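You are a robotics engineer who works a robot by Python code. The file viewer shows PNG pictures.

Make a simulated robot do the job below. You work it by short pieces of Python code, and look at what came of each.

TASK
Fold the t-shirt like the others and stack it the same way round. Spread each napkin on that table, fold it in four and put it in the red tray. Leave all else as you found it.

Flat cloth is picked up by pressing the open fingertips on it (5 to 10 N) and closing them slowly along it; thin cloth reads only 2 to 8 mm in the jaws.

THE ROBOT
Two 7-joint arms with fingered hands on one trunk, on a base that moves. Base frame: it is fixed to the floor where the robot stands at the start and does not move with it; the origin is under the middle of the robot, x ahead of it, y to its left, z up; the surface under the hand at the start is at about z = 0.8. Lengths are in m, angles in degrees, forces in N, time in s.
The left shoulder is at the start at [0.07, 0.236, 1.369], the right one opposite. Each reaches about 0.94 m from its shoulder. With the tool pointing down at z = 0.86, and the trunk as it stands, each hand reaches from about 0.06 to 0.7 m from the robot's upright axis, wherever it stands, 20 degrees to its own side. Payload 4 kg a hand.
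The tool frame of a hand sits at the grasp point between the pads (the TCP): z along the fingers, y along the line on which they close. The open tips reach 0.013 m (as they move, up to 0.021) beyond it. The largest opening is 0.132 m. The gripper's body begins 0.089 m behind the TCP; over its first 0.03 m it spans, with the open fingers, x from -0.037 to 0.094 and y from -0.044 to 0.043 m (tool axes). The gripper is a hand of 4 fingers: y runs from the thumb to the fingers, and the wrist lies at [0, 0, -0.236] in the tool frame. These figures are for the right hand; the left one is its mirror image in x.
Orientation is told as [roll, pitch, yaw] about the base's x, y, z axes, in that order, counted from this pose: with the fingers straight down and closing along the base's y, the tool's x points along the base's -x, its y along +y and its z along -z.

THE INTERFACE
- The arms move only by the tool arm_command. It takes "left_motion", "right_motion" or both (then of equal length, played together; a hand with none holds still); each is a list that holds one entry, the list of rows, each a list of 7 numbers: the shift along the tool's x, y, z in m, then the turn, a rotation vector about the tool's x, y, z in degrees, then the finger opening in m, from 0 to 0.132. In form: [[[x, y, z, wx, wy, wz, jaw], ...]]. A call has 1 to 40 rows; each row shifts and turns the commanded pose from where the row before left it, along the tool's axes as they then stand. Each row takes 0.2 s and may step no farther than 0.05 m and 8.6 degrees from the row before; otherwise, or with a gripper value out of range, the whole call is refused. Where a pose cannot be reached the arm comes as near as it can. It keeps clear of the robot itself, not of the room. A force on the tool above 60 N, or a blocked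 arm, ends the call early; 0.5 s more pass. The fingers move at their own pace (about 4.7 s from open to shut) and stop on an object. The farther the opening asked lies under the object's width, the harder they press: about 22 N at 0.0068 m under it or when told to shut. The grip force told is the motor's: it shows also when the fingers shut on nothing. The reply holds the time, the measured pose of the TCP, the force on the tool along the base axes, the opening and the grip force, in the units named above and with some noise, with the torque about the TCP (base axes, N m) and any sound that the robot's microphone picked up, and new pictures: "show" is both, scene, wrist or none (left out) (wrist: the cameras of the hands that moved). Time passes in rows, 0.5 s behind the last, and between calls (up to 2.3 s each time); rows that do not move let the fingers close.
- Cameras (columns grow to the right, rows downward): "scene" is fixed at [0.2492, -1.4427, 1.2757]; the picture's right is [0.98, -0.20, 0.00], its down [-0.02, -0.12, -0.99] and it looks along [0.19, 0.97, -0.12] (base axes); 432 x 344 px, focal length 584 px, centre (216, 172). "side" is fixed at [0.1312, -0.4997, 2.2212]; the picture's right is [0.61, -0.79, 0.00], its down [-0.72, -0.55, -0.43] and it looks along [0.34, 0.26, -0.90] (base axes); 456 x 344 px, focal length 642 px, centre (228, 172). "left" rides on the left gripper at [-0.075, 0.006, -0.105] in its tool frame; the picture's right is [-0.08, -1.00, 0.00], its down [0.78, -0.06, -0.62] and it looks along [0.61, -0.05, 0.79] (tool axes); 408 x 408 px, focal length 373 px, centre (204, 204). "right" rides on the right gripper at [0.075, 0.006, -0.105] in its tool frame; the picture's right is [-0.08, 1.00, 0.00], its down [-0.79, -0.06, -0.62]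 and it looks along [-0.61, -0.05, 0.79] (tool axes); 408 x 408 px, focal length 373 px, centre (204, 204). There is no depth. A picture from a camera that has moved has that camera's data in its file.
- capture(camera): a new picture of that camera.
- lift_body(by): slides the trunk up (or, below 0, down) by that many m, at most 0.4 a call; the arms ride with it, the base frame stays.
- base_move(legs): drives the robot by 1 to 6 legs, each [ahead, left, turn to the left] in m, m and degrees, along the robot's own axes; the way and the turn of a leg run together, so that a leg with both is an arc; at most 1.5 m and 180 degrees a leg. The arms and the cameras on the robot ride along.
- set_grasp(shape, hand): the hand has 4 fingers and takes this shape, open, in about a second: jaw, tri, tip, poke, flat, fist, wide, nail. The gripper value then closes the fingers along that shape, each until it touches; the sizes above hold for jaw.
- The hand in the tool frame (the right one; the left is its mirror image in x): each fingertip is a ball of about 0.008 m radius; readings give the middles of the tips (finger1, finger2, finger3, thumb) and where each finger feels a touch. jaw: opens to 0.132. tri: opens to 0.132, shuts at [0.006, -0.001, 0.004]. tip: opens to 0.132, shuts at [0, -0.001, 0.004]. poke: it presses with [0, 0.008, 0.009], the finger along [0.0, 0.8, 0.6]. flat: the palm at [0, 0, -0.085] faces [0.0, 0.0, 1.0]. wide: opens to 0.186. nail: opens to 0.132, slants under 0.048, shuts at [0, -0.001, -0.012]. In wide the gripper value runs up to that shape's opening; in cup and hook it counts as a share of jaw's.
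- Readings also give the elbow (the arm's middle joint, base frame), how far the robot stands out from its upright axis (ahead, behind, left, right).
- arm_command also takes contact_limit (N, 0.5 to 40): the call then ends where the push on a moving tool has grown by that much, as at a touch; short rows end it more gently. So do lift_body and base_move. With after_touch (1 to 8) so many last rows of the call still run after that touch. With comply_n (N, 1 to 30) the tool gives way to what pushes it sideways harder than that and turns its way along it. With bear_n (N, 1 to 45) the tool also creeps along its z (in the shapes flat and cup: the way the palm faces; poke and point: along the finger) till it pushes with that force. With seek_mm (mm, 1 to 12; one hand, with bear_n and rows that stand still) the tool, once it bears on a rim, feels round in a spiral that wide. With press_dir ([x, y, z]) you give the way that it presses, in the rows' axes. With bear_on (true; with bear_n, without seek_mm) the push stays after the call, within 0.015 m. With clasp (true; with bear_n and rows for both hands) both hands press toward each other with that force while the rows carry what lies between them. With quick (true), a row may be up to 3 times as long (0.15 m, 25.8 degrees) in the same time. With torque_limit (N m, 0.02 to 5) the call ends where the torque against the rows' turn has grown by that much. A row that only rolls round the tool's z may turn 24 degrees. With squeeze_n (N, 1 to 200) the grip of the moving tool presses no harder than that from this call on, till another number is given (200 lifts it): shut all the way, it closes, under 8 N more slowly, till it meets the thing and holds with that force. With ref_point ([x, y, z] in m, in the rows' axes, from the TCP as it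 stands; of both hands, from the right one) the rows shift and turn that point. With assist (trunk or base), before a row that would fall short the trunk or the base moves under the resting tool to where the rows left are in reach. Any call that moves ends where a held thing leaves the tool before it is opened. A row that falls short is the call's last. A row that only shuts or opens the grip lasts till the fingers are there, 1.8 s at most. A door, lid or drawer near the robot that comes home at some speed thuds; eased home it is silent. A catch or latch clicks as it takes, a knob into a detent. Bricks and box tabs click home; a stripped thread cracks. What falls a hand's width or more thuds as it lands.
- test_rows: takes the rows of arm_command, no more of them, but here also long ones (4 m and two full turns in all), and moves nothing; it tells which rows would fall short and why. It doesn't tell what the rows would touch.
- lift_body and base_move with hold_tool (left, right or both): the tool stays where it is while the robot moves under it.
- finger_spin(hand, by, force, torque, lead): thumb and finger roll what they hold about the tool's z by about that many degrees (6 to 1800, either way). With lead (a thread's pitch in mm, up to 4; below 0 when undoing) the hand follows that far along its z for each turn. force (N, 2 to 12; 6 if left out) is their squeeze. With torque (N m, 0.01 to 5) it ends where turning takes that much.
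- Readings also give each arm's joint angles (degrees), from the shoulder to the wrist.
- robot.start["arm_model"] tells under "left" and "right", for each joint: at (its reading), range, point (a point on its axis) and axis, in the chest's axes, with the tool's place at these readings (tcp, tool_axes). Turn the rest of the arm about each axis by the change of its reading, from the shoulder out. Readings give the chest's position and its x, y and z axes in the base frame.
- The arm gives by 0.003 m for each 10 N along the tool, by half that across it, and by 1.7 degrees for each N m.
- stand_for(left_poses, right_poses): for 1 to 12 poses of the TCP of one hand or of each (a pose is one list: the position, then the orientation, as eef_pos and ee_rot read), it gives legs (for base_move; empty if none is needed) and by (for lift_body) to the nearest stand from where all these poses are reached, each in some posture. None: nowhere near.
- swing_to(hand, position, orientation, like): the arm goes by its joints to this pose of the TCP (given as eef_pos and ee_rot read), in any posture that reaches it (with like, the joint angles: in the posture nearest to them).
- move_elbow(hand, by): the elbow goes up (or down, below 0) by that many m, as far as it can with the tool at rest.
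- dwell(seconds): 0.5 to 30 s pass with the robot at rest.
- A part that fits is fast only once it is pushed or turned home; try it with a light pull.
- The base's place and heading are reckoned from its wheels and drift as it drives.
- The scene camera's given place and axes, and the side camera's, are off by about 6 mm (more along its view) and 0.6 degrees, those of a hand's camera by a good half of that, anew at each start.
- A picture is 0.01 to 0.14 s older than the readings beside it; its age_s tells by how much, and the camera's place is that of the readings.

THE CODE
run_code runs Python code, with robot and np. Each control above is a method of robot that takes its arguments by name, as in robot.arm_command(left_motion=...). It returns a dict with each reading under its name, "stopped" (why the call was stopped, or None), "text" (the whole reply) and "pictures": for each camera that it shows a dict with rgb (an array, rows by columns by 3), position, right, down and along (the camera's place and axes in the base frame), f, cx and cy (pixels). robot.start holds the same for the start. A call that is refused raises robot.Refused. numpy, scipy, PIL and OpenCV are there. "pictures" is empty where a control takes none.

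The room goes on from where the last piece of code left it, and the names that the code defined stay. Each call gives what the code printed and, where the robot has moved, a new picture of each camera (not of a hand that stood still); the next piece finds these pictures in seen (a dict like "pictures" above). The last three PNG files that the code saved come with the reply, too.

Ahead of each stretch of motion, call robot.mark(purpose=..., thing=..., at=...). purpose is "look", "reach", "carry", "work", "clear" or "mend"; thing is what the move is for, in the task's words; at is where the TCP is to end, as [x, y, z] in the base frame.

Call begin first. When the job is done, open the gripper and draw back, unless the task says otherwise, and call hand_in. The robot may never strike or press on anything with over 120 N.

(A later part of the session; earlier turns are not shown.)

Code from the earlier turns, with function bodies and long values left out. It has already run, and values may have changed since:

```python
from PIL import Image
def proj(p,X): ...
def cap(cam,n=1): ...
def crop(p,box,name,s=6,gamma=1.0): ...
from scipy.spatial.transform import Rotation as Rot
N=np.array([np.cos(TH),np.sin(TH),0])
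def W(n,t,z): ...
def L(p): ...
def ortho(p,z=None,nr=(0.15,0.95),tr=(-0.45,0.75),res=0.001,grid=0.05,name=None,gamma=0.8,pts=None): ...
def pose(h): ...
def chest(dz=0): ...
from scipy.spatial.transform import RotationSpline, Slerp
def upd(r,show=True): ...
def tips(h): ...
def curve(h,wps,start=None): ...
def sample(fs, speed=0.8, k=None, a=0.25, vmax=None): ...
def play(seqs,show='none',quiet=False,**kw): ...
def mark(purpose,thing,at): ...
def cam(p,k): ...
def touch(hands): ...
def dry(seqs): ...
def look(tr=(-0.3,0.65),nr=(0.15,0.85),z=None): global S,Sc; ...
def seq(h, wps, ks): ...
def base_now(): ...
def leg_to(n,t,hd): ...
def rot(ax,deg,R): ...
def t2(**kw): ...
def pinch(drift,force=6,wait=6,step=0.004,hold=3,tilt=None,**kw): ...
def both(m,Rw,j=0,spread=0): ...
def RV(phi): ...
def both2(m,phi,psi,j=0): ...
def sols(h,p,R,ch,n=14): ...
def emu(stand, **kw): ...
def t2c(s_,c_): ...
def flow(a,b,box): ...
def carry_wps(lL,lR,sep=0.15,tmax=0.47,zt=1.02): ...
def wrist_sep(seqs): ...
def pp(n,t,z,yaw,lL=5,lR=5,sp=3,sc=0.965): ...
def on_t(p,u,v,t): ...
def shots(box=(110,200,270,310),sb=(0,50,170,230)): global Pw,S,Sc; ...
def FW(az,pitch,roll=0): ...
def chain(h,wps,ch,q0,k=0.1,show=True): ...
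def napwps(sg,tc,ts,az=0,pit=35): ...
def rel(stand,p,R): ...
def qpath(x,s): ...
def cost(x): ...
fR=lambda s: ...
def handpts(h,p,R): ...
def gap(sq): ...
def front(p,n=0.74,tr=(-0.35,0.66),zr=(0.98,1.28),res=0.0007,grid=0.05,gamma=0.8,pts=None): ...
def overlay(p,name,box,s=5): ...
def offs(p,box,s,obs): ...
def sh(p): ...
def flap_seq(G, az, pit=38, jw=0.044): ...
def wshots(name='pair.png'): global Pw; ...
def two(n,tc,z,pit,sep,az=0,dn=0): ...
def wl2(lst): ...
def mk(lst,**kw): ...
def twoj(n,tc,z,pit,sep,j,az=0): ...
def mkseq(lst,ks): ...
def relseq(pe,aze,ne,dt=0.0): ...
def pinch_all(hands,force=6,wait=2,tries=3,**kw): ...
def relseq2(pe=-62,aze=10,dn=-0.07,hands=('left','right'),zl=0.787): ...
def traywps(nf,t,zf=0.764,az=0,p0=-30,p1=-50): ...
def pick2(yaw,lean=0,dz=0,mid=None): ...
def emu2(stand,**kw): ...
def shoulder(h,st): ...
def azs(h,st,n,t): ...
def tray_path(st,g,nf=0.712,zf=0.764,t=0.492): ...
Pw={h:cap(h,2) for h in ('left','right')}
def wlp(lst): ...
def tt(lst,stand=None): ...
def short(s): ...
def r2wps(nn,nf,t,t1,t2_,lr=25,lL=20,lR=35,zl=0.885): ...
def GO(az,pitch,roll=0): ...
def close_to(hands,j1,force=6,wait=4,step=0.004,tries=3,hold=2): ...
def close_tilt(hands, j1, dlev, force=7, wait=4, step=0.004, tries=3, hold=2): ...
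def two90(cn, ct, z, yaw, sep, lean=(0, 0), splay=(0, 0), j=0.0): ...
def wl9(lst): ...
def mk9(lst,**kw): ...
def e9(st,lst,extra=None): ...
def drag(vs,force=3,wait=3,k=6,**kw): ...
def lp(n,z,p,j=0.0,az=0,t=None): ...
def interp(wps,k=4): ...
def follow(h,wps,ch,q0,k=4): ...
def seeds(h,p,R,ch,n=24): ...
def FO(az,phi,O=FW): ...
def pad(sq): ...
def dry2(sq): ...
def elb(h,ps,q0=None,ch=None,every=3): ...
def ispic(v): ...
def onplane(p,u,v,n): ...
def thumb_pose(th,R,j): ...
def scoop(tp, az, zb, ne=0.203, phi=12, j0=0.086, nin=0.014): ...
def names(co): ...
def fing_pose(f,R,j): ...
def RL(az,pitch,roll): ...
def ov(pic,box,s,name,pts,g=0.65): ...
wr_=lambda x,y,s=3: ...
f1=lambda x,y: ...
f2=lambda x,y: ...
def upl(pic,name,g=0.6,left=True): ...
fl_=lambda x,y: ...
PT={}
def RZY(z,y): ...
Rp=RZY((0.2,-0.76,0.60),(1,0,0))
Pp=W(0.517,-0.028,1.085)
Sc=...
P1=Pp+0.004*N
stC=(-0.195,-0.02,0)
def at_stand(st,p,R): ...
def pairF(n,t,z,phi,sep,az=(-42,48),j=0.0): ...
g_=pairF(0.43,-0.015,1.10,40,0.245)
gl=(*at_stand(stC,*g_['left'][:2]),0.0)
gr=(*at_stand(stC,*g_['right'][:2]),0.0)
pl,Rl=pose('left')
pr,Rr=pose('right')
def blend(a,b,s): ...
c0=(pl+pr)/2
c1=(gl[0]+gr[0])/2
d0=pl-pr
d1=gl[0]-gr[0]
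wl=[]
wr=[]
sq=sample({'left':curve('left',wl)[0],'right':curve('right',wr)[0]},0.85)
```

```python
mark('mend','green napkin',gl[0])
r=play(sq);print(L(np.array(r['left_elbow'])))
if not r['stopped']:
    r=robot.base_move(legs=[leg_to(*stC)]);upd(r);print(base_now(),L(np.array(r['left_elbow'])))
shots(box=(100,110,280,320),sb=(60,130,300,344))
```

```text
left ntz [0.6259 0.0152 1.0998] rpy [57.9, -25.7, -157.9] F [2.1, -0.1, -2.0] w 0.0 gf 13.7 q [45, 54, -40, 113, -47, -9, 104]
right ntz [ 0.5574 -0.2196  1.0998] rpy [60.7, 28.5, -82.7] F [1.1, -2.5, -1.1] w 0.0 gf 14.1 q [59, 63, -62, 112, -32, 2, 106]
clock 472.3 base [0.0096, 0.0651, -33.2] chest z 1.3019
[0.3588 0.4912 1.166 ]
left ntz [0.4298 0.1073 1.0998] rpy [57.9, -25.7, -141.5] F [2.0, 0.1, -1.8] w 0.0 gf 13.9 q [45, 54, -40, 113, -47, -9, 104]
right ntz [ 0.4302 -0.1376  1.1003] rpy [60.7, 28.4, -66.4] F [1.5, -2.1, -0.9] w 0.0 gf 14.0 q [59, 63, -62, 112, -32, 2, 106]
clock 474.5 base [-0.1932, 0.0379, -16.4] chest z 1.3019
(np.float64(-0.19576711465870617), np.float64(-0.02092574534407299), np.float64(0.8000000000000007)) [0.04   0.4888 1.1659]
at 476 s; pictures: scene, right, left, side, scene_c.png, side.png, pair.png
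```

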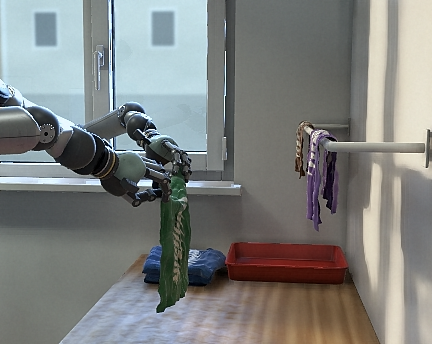

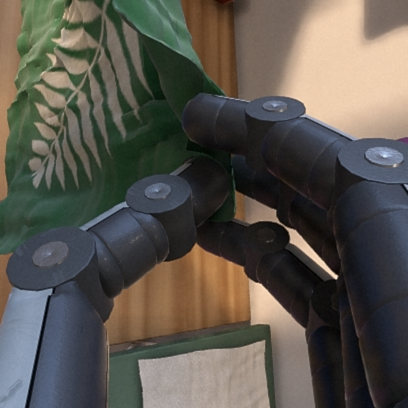

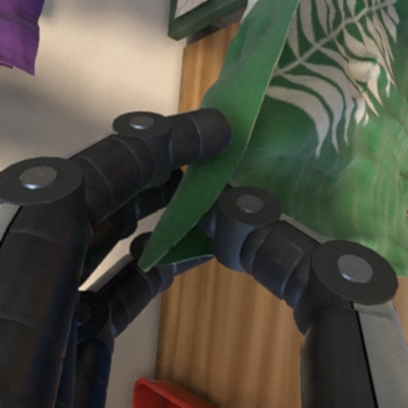

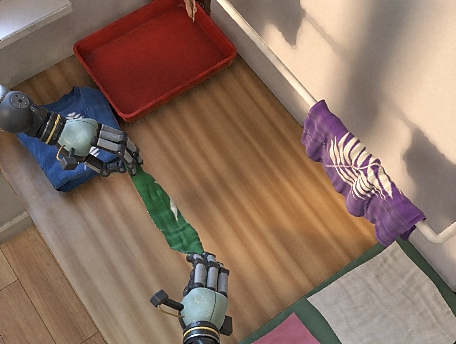

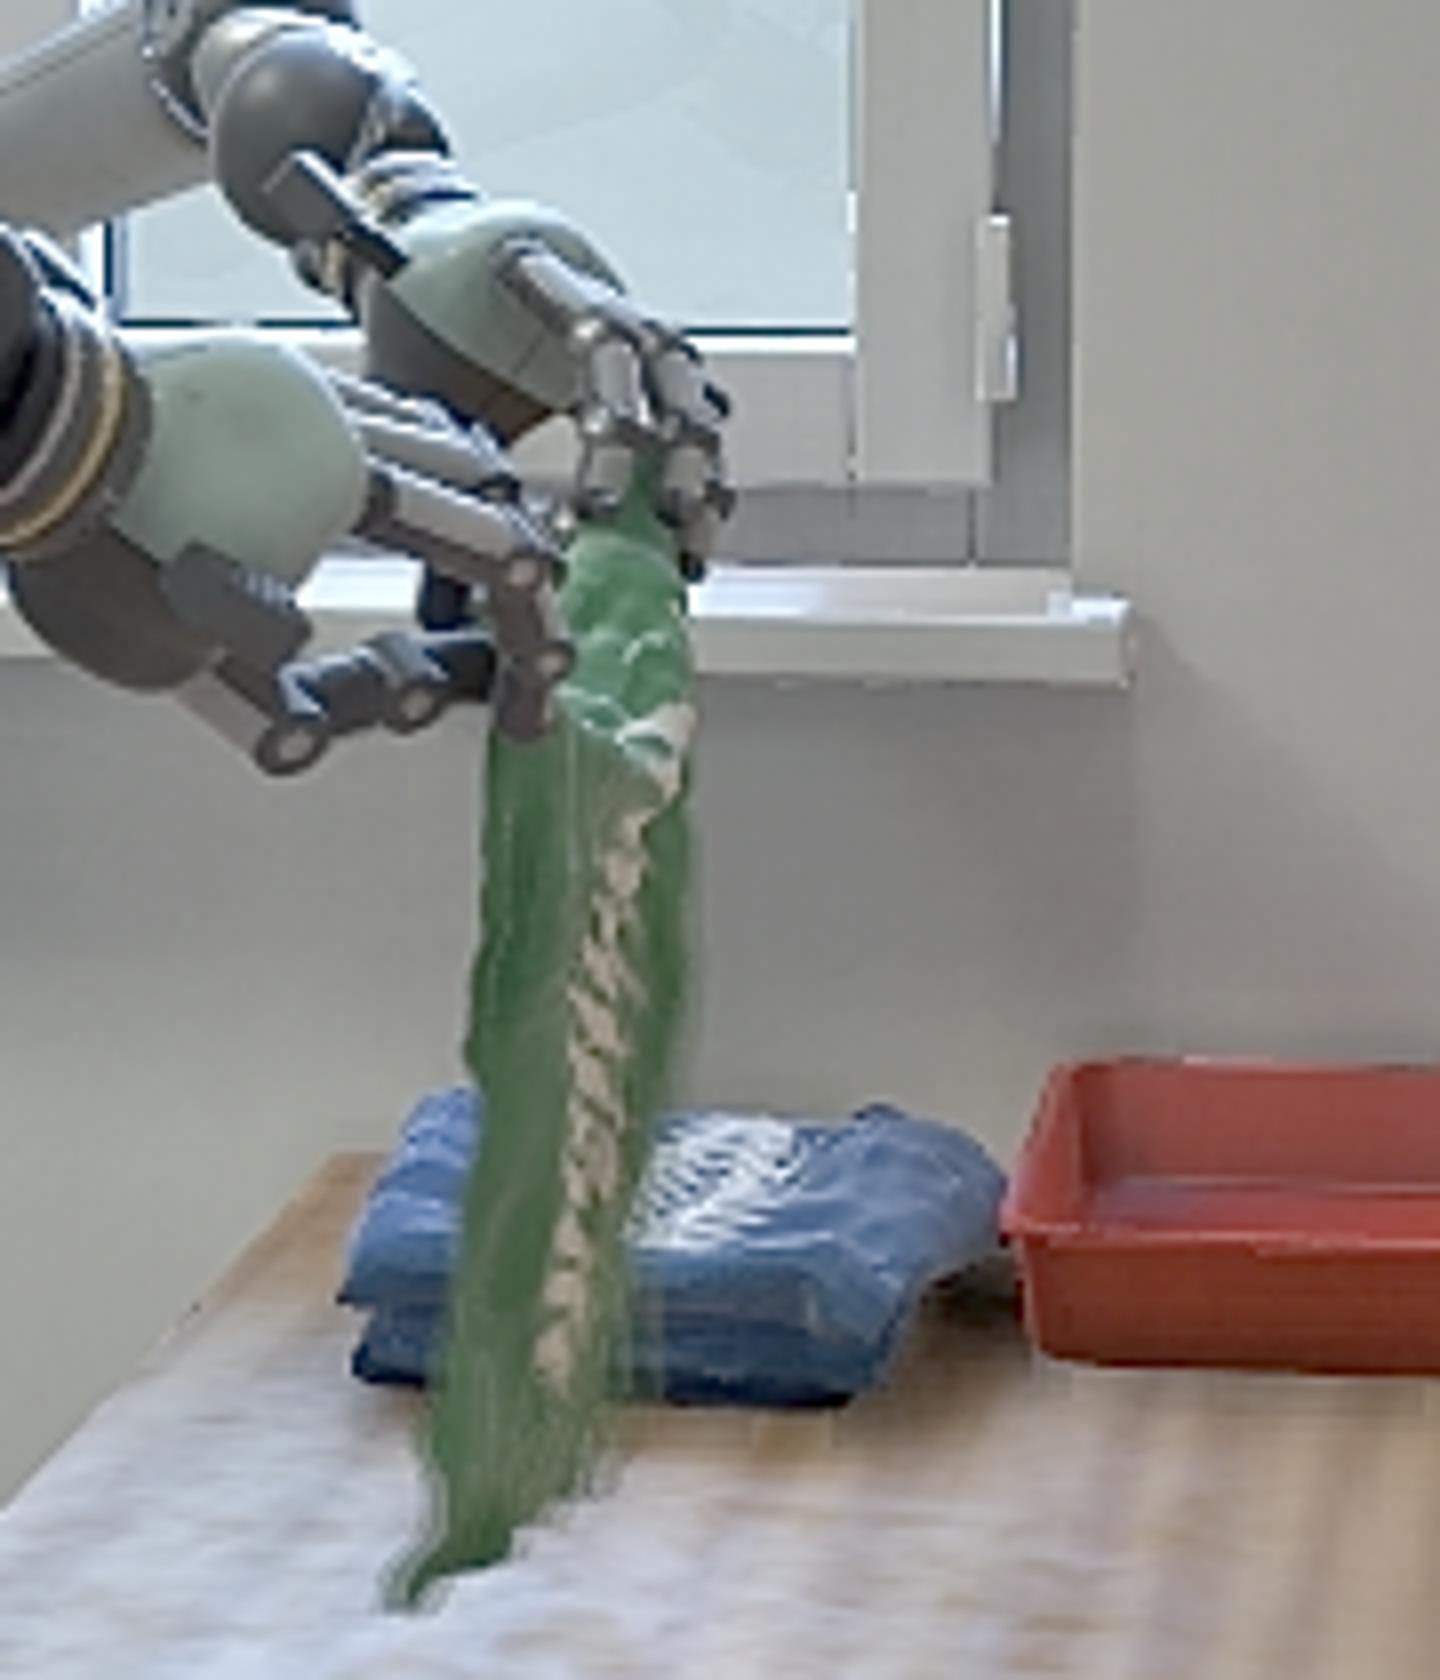

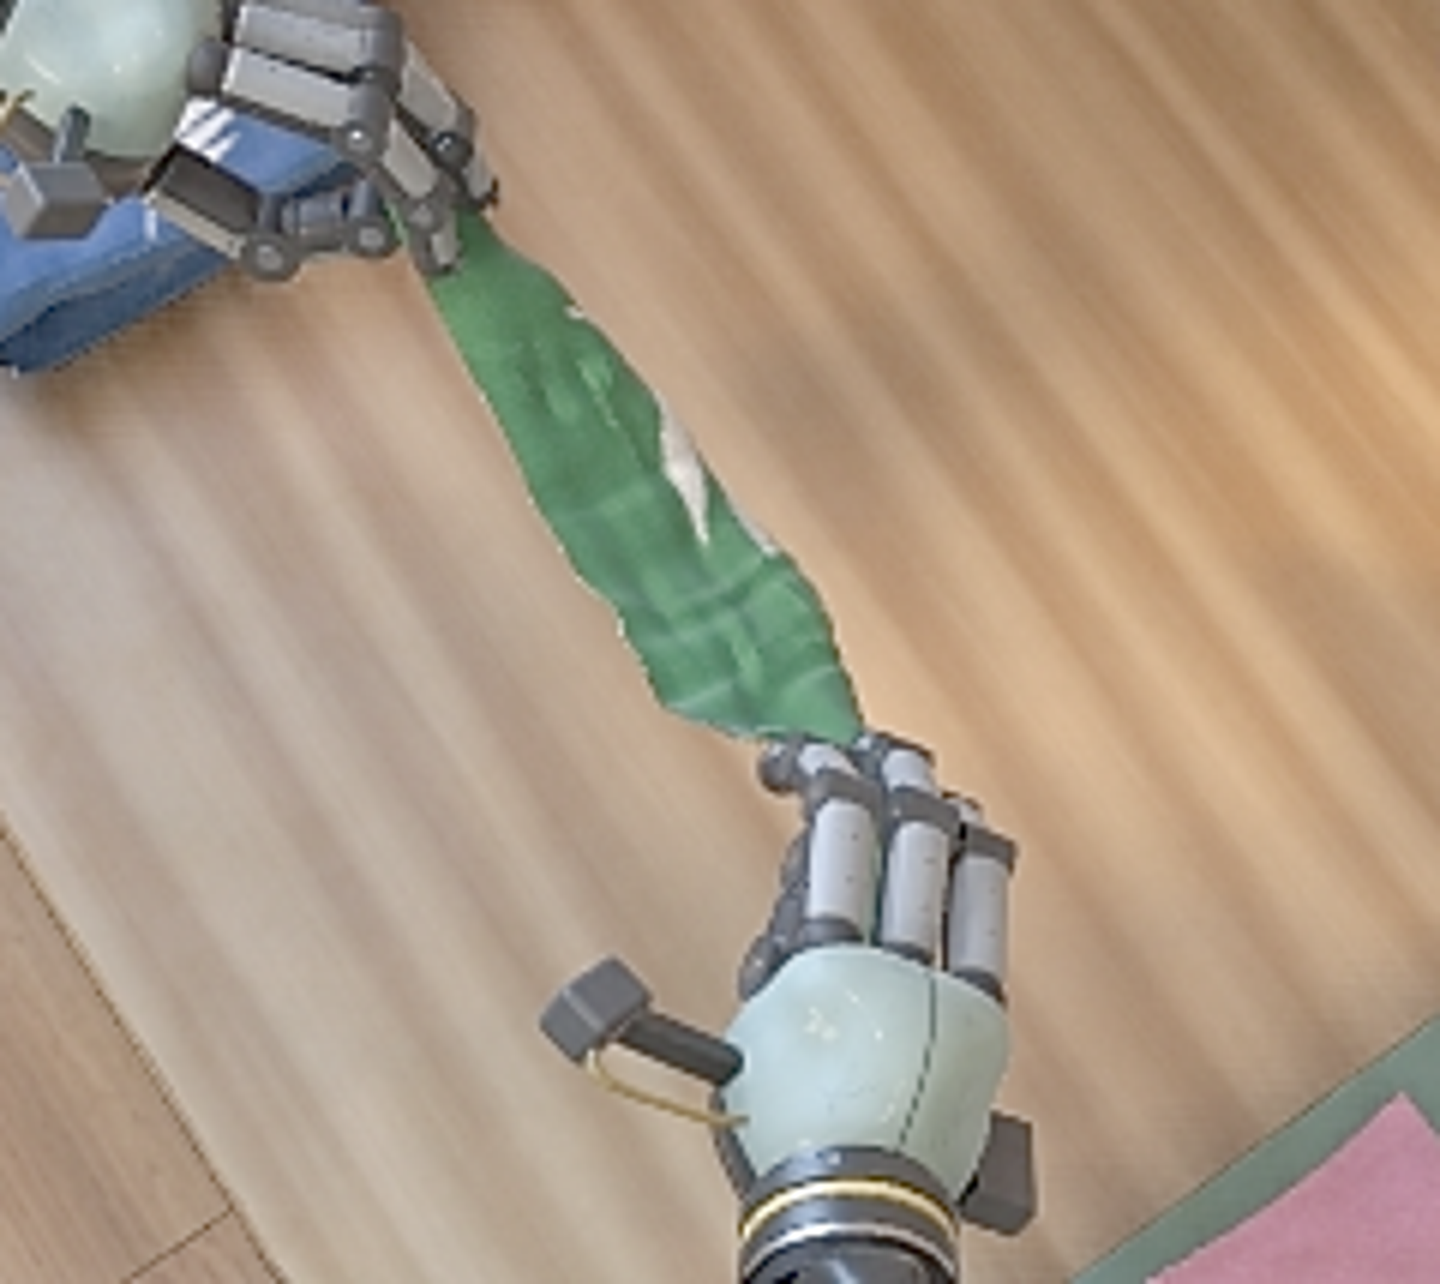

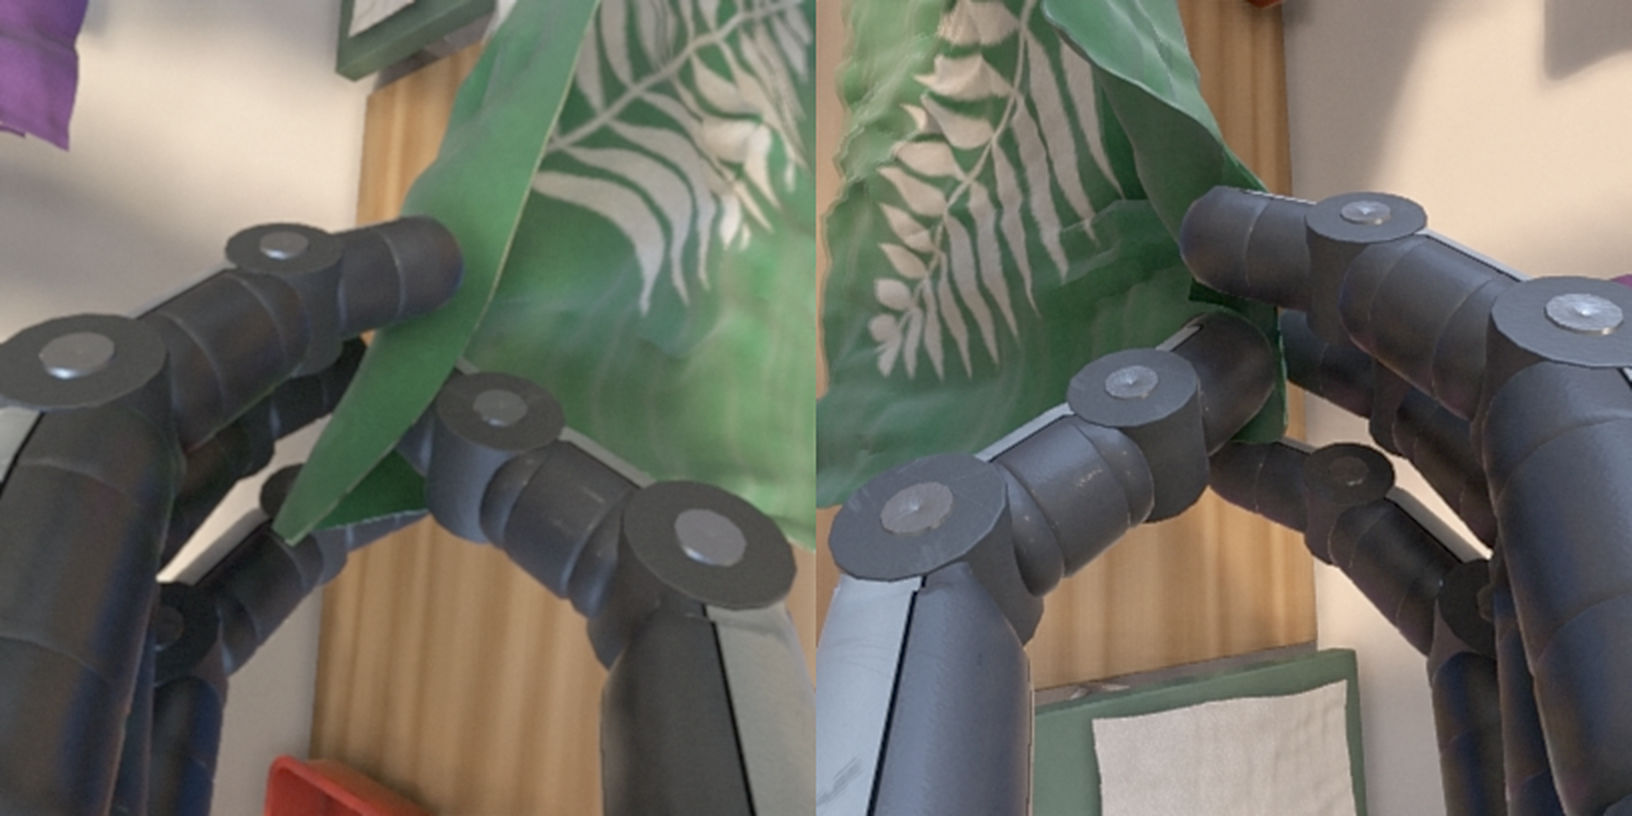

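```python
def wF(lst,az=(-42,45)):
    ps=[pairF(n,t,z,ph,sep,az,*rest) for n,t,z,ph,sep,*rest in lst];return {h:[p_[h] for p_ in ps] for h in('left','right')}
def mF(lst,az=(-42,45),**kw):
    w=wF(lst,az);return sample({h:curve(h,w[h])[0] for h in w},**kw)
tc=-0.012
spread=[(0.52,tc,1.088,36,0.252),(0.555,tc,1.04,36,0.255),(0.50,tc,1.0,38,0.255),(0.37,tc,0.895,42,0.255),(0.242,tc,0.793,48,0.255)]
rest=[(0.18,tc,0.79,55,0.27,0.04),(0.2,tc,0.76,16,0.25,0.06),(0.186,tc,0.773,14,0.25,0),(0.135,tc,0.86,50,0.25,0),(0.17,tc,0.885,85,0.25,0),(0.25,tc,0.85,118,0.25,0),(0.295,tc,0.80,138,0.25,0),(0.345,tc,0.805,120,0.26,0.035)]
print(short(t2(**wF(spread+rest))))
sq=mF(spread,vmax=0.022);dry(sq);elb('left',sq['left'],every=5)
w=wF(spread[-1:]+rest);qq=follow('left',[x[:2] for x in w['left']],chest(),[10,40,-80,110,20,-10,60],3)
print([ (round(float(L(r_[2][3])[1]),2),round(float(r_[2][3][2]),2)) for r_ in qq])
```

```text
every row is in reach
37 every row is in reach
left 
0 [ 46  54 -40 112 -48  -9 104] 0.0 elb [0.04 0.49 1.16]
5 [ 50  48 -43 100 -46  -6  96] 0.0 elb [0.07 0.47 1.16]
10 [ 53  41 -47  82 -42  -1  83] 0.0 elb [0.1  0.43 1.15]
15 [ 42  46 -46  93 -37  -3  84] 0.0 elb [0.06 0.45 1.12]
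20 [ 30  51 -46 102 -30  -5  83] 0.0 elb [0.01 0.48 1.11]
25 [ 19  55 -48 107 -22  -6  80] 0.0 elb [-0.04  0.49  1.1 ]
30 [  9  57 -50 110 -15  -5  76] 0.0 elb [-0.08  0.5   1.1 ]
35 [  4  57 -51 109 -11  -5  73] 0.0 elb [-0.1  0.5  1.1]
36 [  4  57 -51 109 -11  -4  73] 0.0 elb [-0.1  0.5  1.1]
[(0.51, 1.12), (0.51, 1.13), (0.52, 1.13), (0.52, 1.14), (0.51, 1.11), (0.49, 1.09), (0.46, 1.06), (0.47, 1.06), (0.47, 1.06), (0.47, 1.06), (0.5, 1.1), (0.53, 1.14), (0.54, 1.18), (0.55, 1.19), (0.54, 1.17), (0.52, 1.16), (0.5, 1.15), (0.47, 1.16), (0.43, 1.18), (0.39, 1.18), (0.32, 1.18), (0.27, 1.16), (0.27, 1.17), (0.28, 1.17), (0.29, 1.18)]
at 477 s; pictures: scene, side
```

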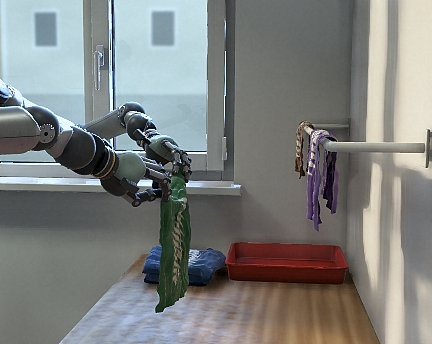

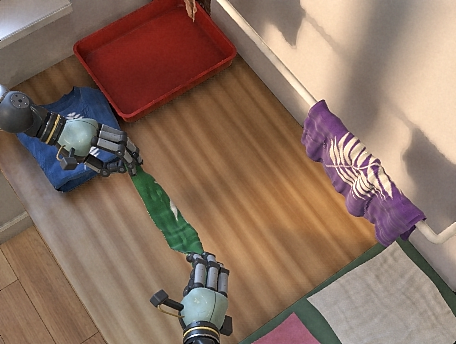

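```python
sq=mF(spread,vmax=0.026)
mark('work','green napkin',W(0.242,tc,0.793))
r=play(sq)
look(tr=(-0.25,0.25),nr=(0.1,0.6));crop(Sc,(20,250,260,344),'scene_c.png',6,0.7);wshots()
```

```text
left ntz [0.2422 0.1148 0.7932] rpy [50.5, -30.1, -138.3] F [2.2, 0.6, -1.8] w 0.0 gf 13.6 q [4, 58, -51, 110, -11, -4, 73]
right ntz [ 0.2422 -0.1398  0.7936] rpy [52.0, 31.8, -73.4] F [1.7, -1.9, -0.6] w 0.0 gf 14.5 q [23, 62, -78, 109, 3, -1, 80]
clock 484.5 base [-0.1931, 0.0379, -16.3] chest z 1.3022
at 485 s; pictures: scene, right, left, side, o_side.png, scene_c.png, pair.png
```

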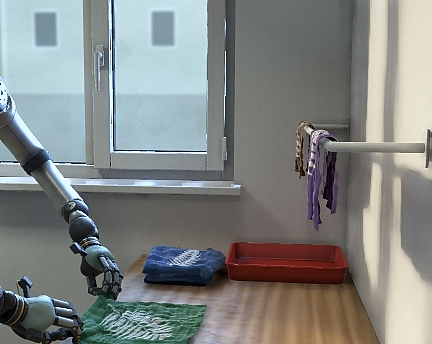

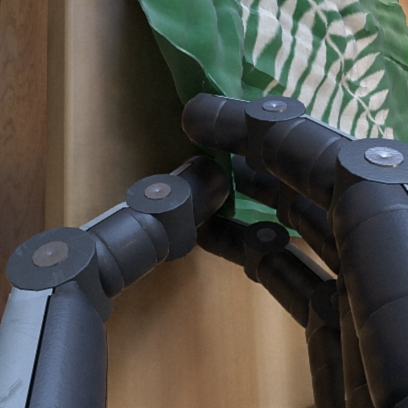

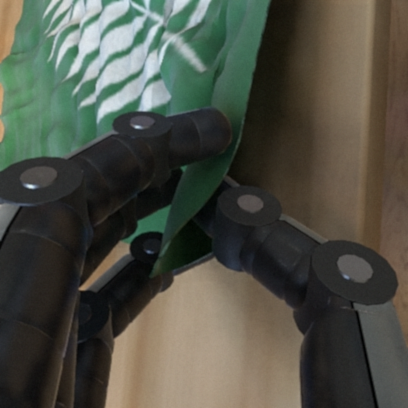

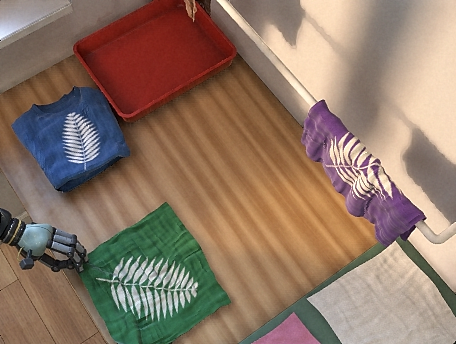

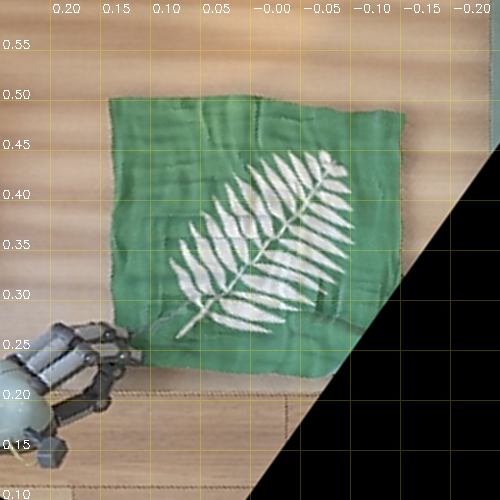

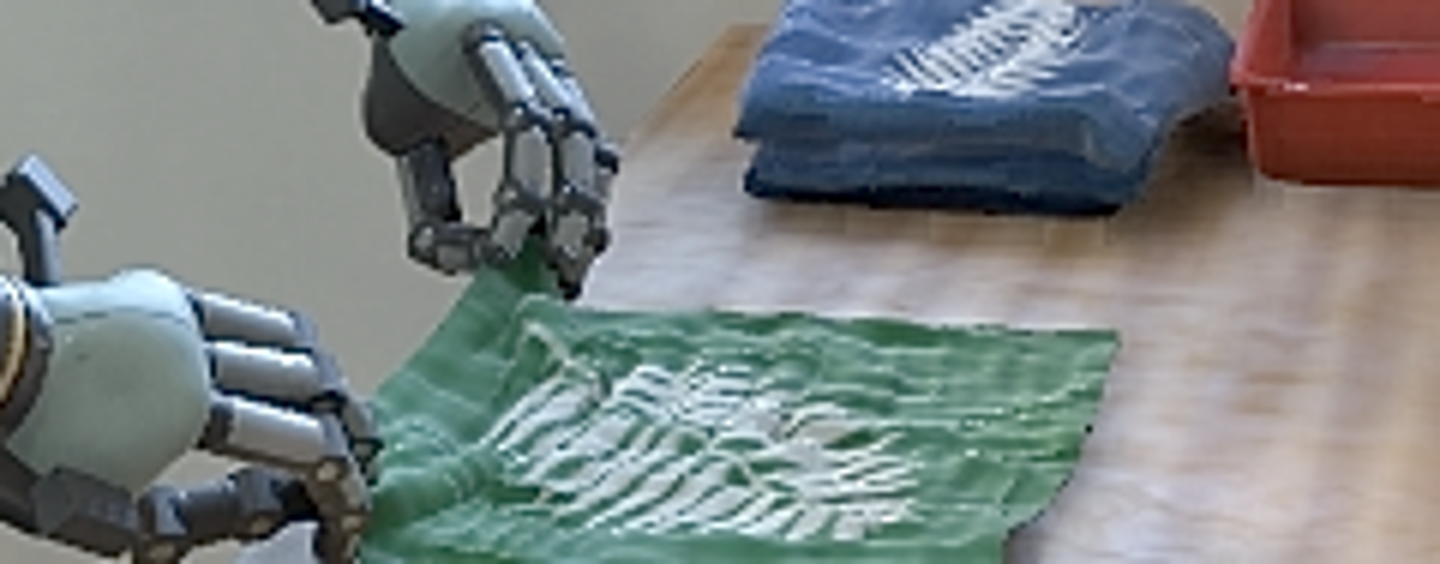

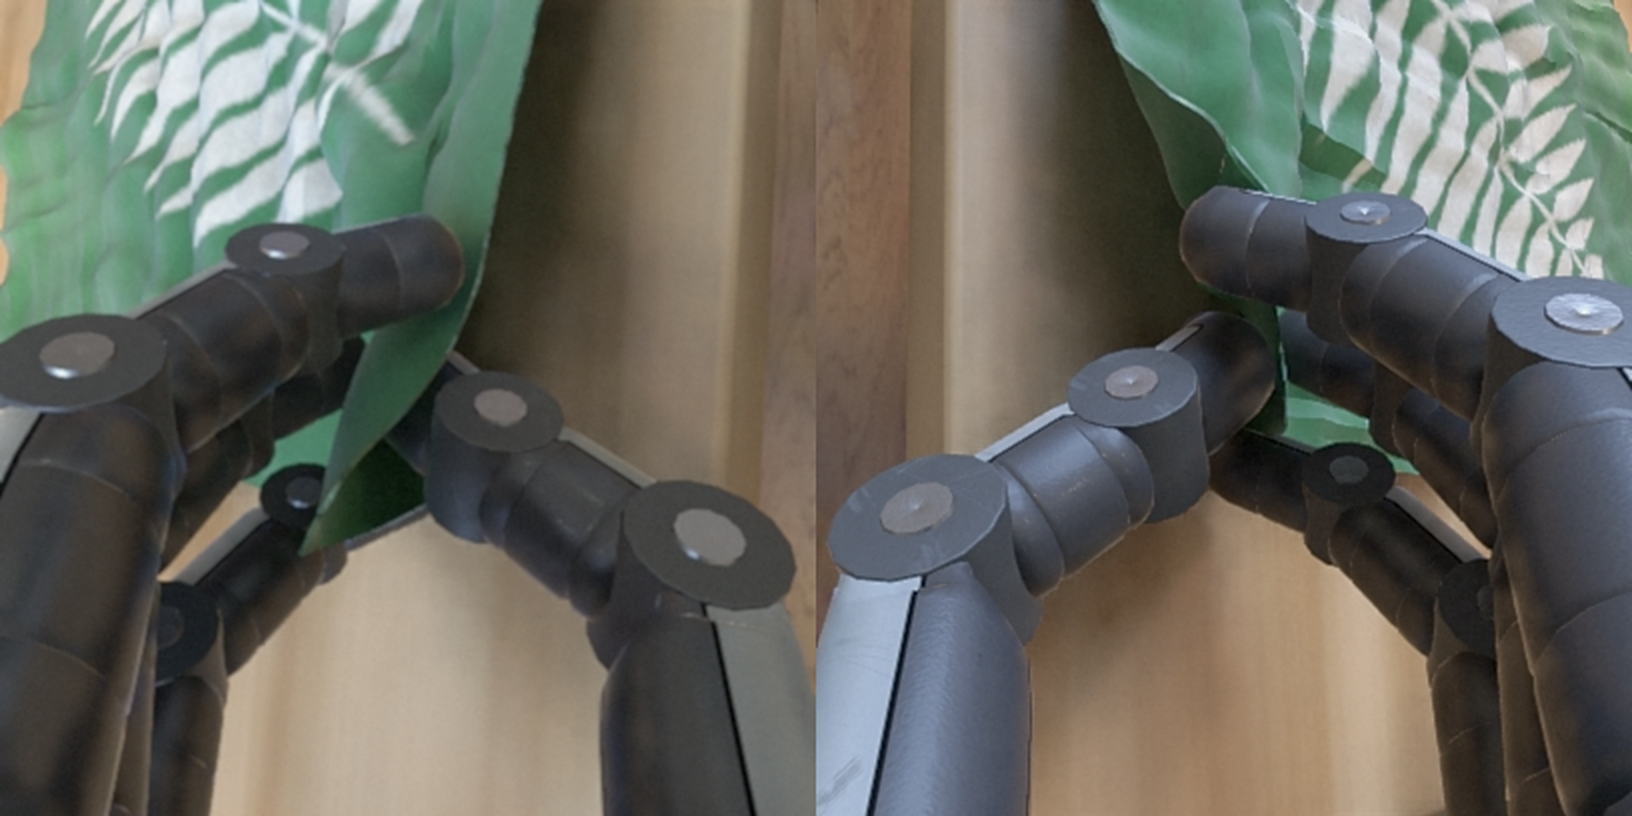

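```python
lst=[(0.236,tc,0.791,48,0.256,0.006),(0.226,tc,0.791,48,0.26,0.026),(0.18,tc,0.788,52,0.275,0.034),(0.16,tc,0.79,36,0.27,0.046),(0.155,tc,0.787,26,0.26,0.052)]
w=wF(lst);sq={h:seq(h,w[h],[2,4,4,3,2]) for h in w}
if dry(sq):
    mark('clear','green napkin',W(0.155,tc,0.787))
    r=play(sq)
    look(tr=(-0.25,0.25),nr=(0.1,0.6));wshots()
    Image.fromarray(np.hstack([ortho(Pw[h],z=0.762,nr=(0.17,0.35),tr=tr_,res=0.0003,grid=0.02,gamma=0.7) for h,tr_ in(('left',(0.0,0.2)),('right',(-0.24,-0.04)))])).save('scene_c.png')
```

```text
15 every row is in reach
left 
left ntz [0.1543 0.1191 0.7869] rpy [70.1, -16.7, -146.3] F [2.2, 0.1, -2.0] w 0.0502 gf 0.1 q [-14, 58, -57, 109, 20, 12, 45]
right ntz [ 0.155  -0.1419  0.7863] rpy [70.9, 18.2, -65.0] F [1.6, -2.7, -1.2] w 0.0502 gf 0.0 q [5, 60, -83, 108, 32, 11, 52]
clock 488.2 base [-0.1931, 0.0379, -16.3] chest z 1.3018
at 488 s; pictures: scene, right, left, side, o_side.png, pair.png, scene_c.png
```

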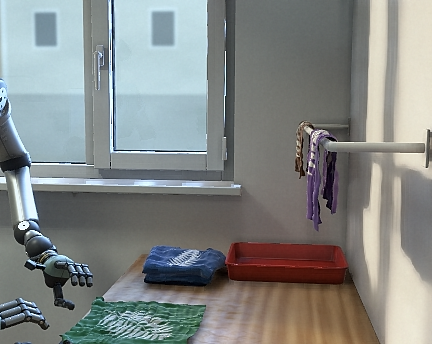

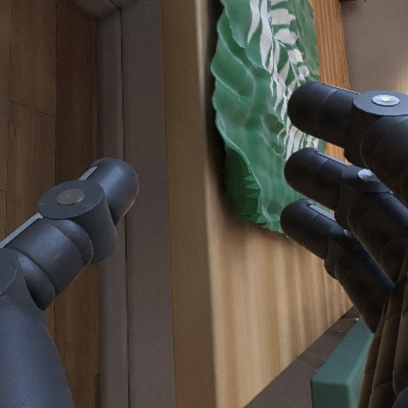

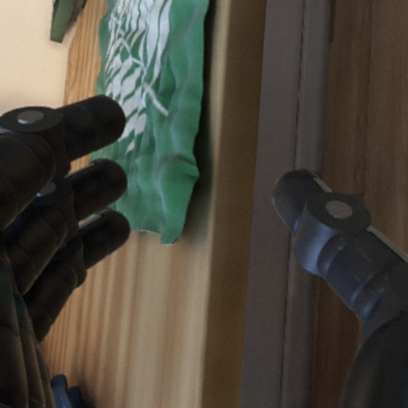

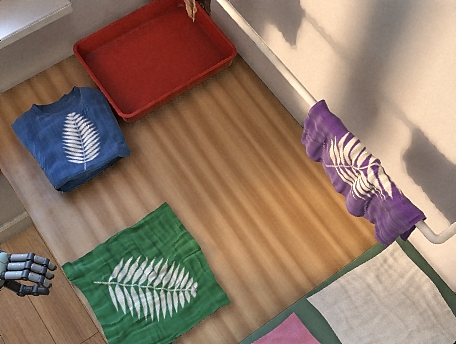

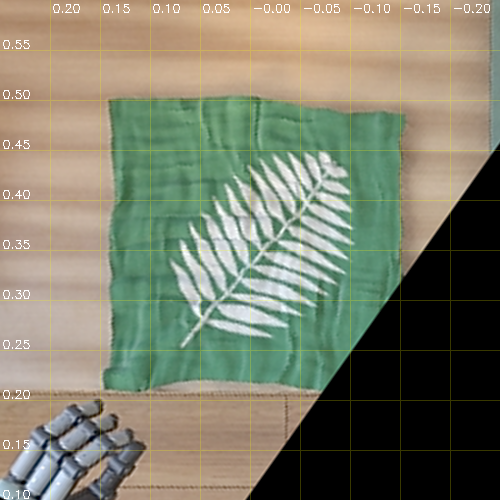

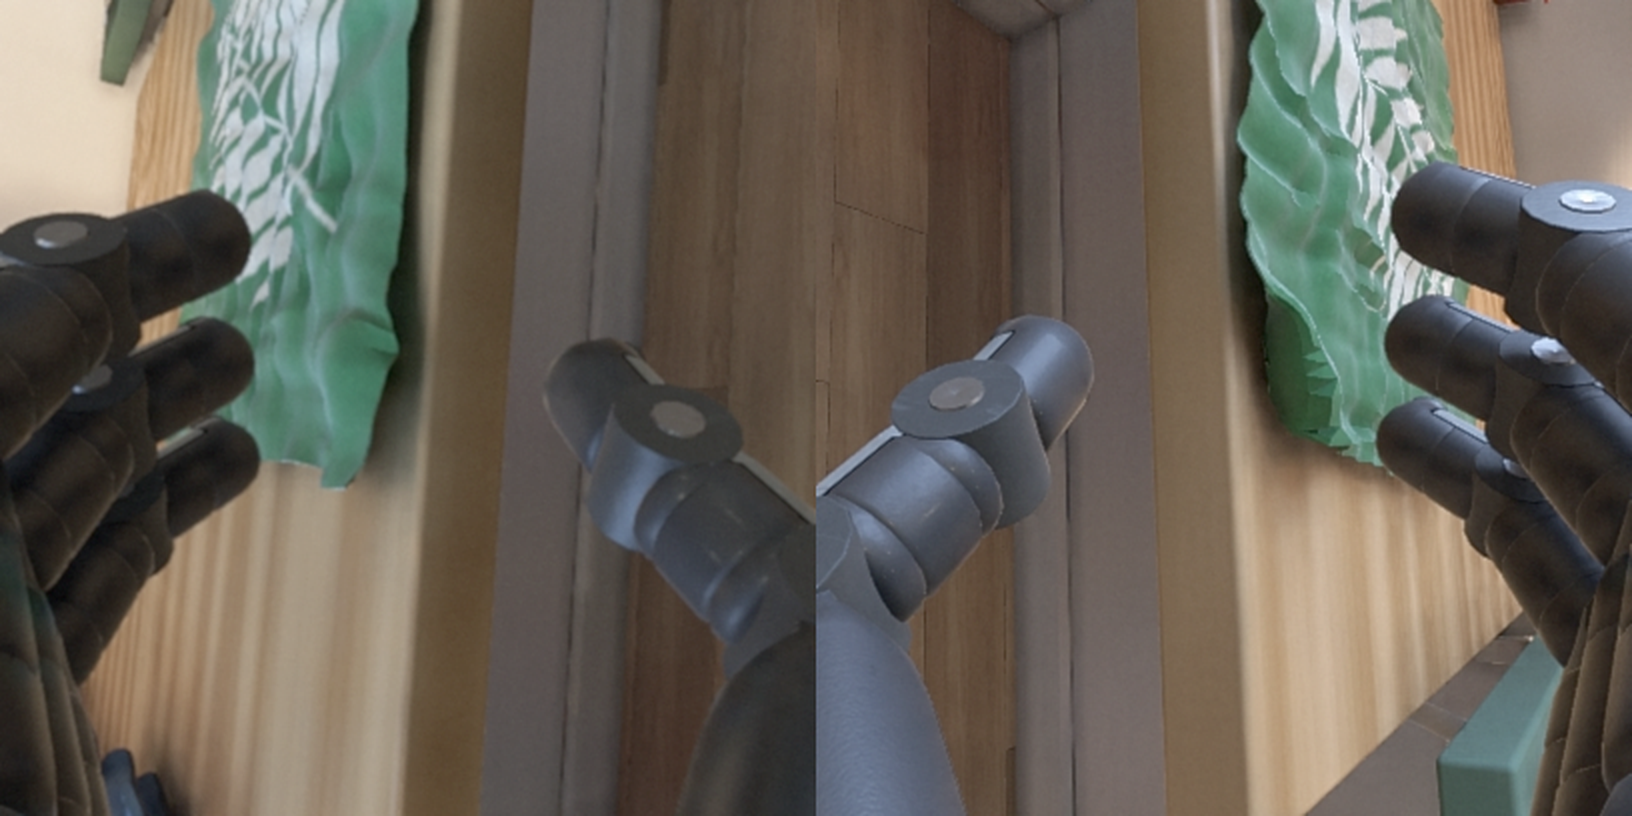

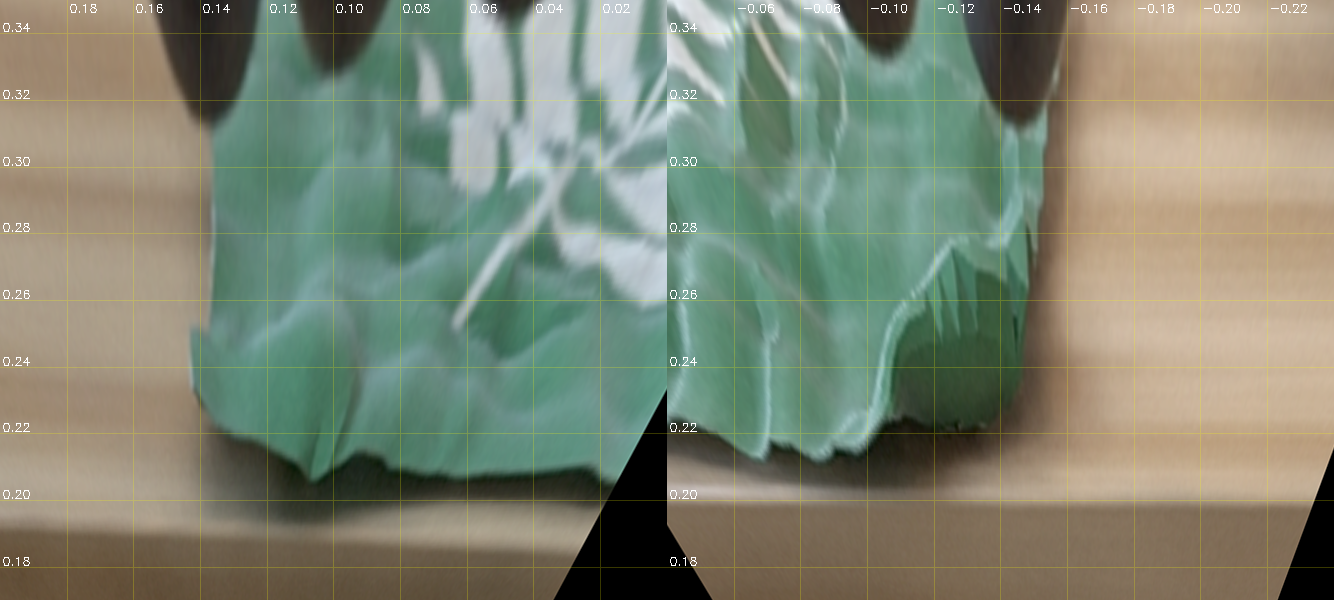

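```python
AZL,AZR=-42,42
RLf,RRf=FW(AZL,-16),FW(AZR,-16)
def press_seq(P,zt={'left':0.757,'right':0.761}):
    out={}
    for h,(n,t) in P.items():
        R=RLf if h=='left' else RRf
        w=[fing_pose(W(n-0.045,t,zt[h]+0.045),R,0.062),fing_pose(W(n+0.002,t,zt[h]+0.04),R,0.06),fing_pose(W(n,t,zt[h]+0.014),R,0.044)]
        out[h]=w
    return out
w=press_seq({'left':(0.243,0.109),'right':(0.239,-0.122)})
for h in w:
    for p_,R_,j in w[h]:print(h,L(p_).round(3),'thumb',L(p_+R_@np.array([0,-(j/2+0.01),0.004])).round(3))
sq={h:seq(h,w[h],[3,3,4]) for h in w}
if dry(sq):
    mark('reach','green napkin',w['left'][-1][0])
    r=play(sq,quiet=True)
    r=drag({'left':-0.04*N,'right':-0.036*N},force=3,wait=3,k=6)
    print(L(tips('left')),L(tips('right')))
    look(tr=(-0.25,0.25),nr=(0.1,0.6));wshots()
```

```text
left [0.186 0.119 0.766] thumb [0.181 0.124 0.725]
left [0.234 0.119 0.762] thumb [0.228 0.124 0.722]
left [0.233 0.118 0.744] thumb [0.23  0.121 0.712]
right [ 0.182 -0.132  0.77 ] thumb [ 0.177 -0.137  0.729]
right [ 0.23  -0.132  0.766] thumb [ 0.224 -0.137  0.726]
right [ 0.229 -0.131  0.748] thumb [ 0.226 -0.134  0.716]
10 every row is in reach
left 
left ntz [0.1953 0.1172 0.7357] rpy [74.2, -0.1, -149.1] F [3.5, -0.7, 3.8] w 0.0452 gf 0.1 q [-9, 47, -58, 93, 20, 19, 29]
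right ntz [ 0.1933 -0.1313  0.738 ] rpy [74.1, -0.2, -65.4] F [1.9, -2.6, 1.8] w 0.0446 gf 0.0 q [6, 49, -83, 94, 38, 12, 37]
clock 493.0 base [-0.1931, 0.0379, -16.3] chest z 1.3021
[[0.1887 0.0913 0.7608]
 [0.2045 0.1091 0.7643]
 [0.2215 0.1254 0.7645]
 [0.1909 0.1212 0.7059]] [[ 0.1872 -0.1059  0.7653]
 [ 0.2042 -0.121   0.7674]
 [ 0.2186 -0.1388  0.7679]
 [ 0.1898 -0.1345  0.7062]]
at 494 s; pictures: scene, right, left, side, o_side.png, scene_c.png, pair.png
```

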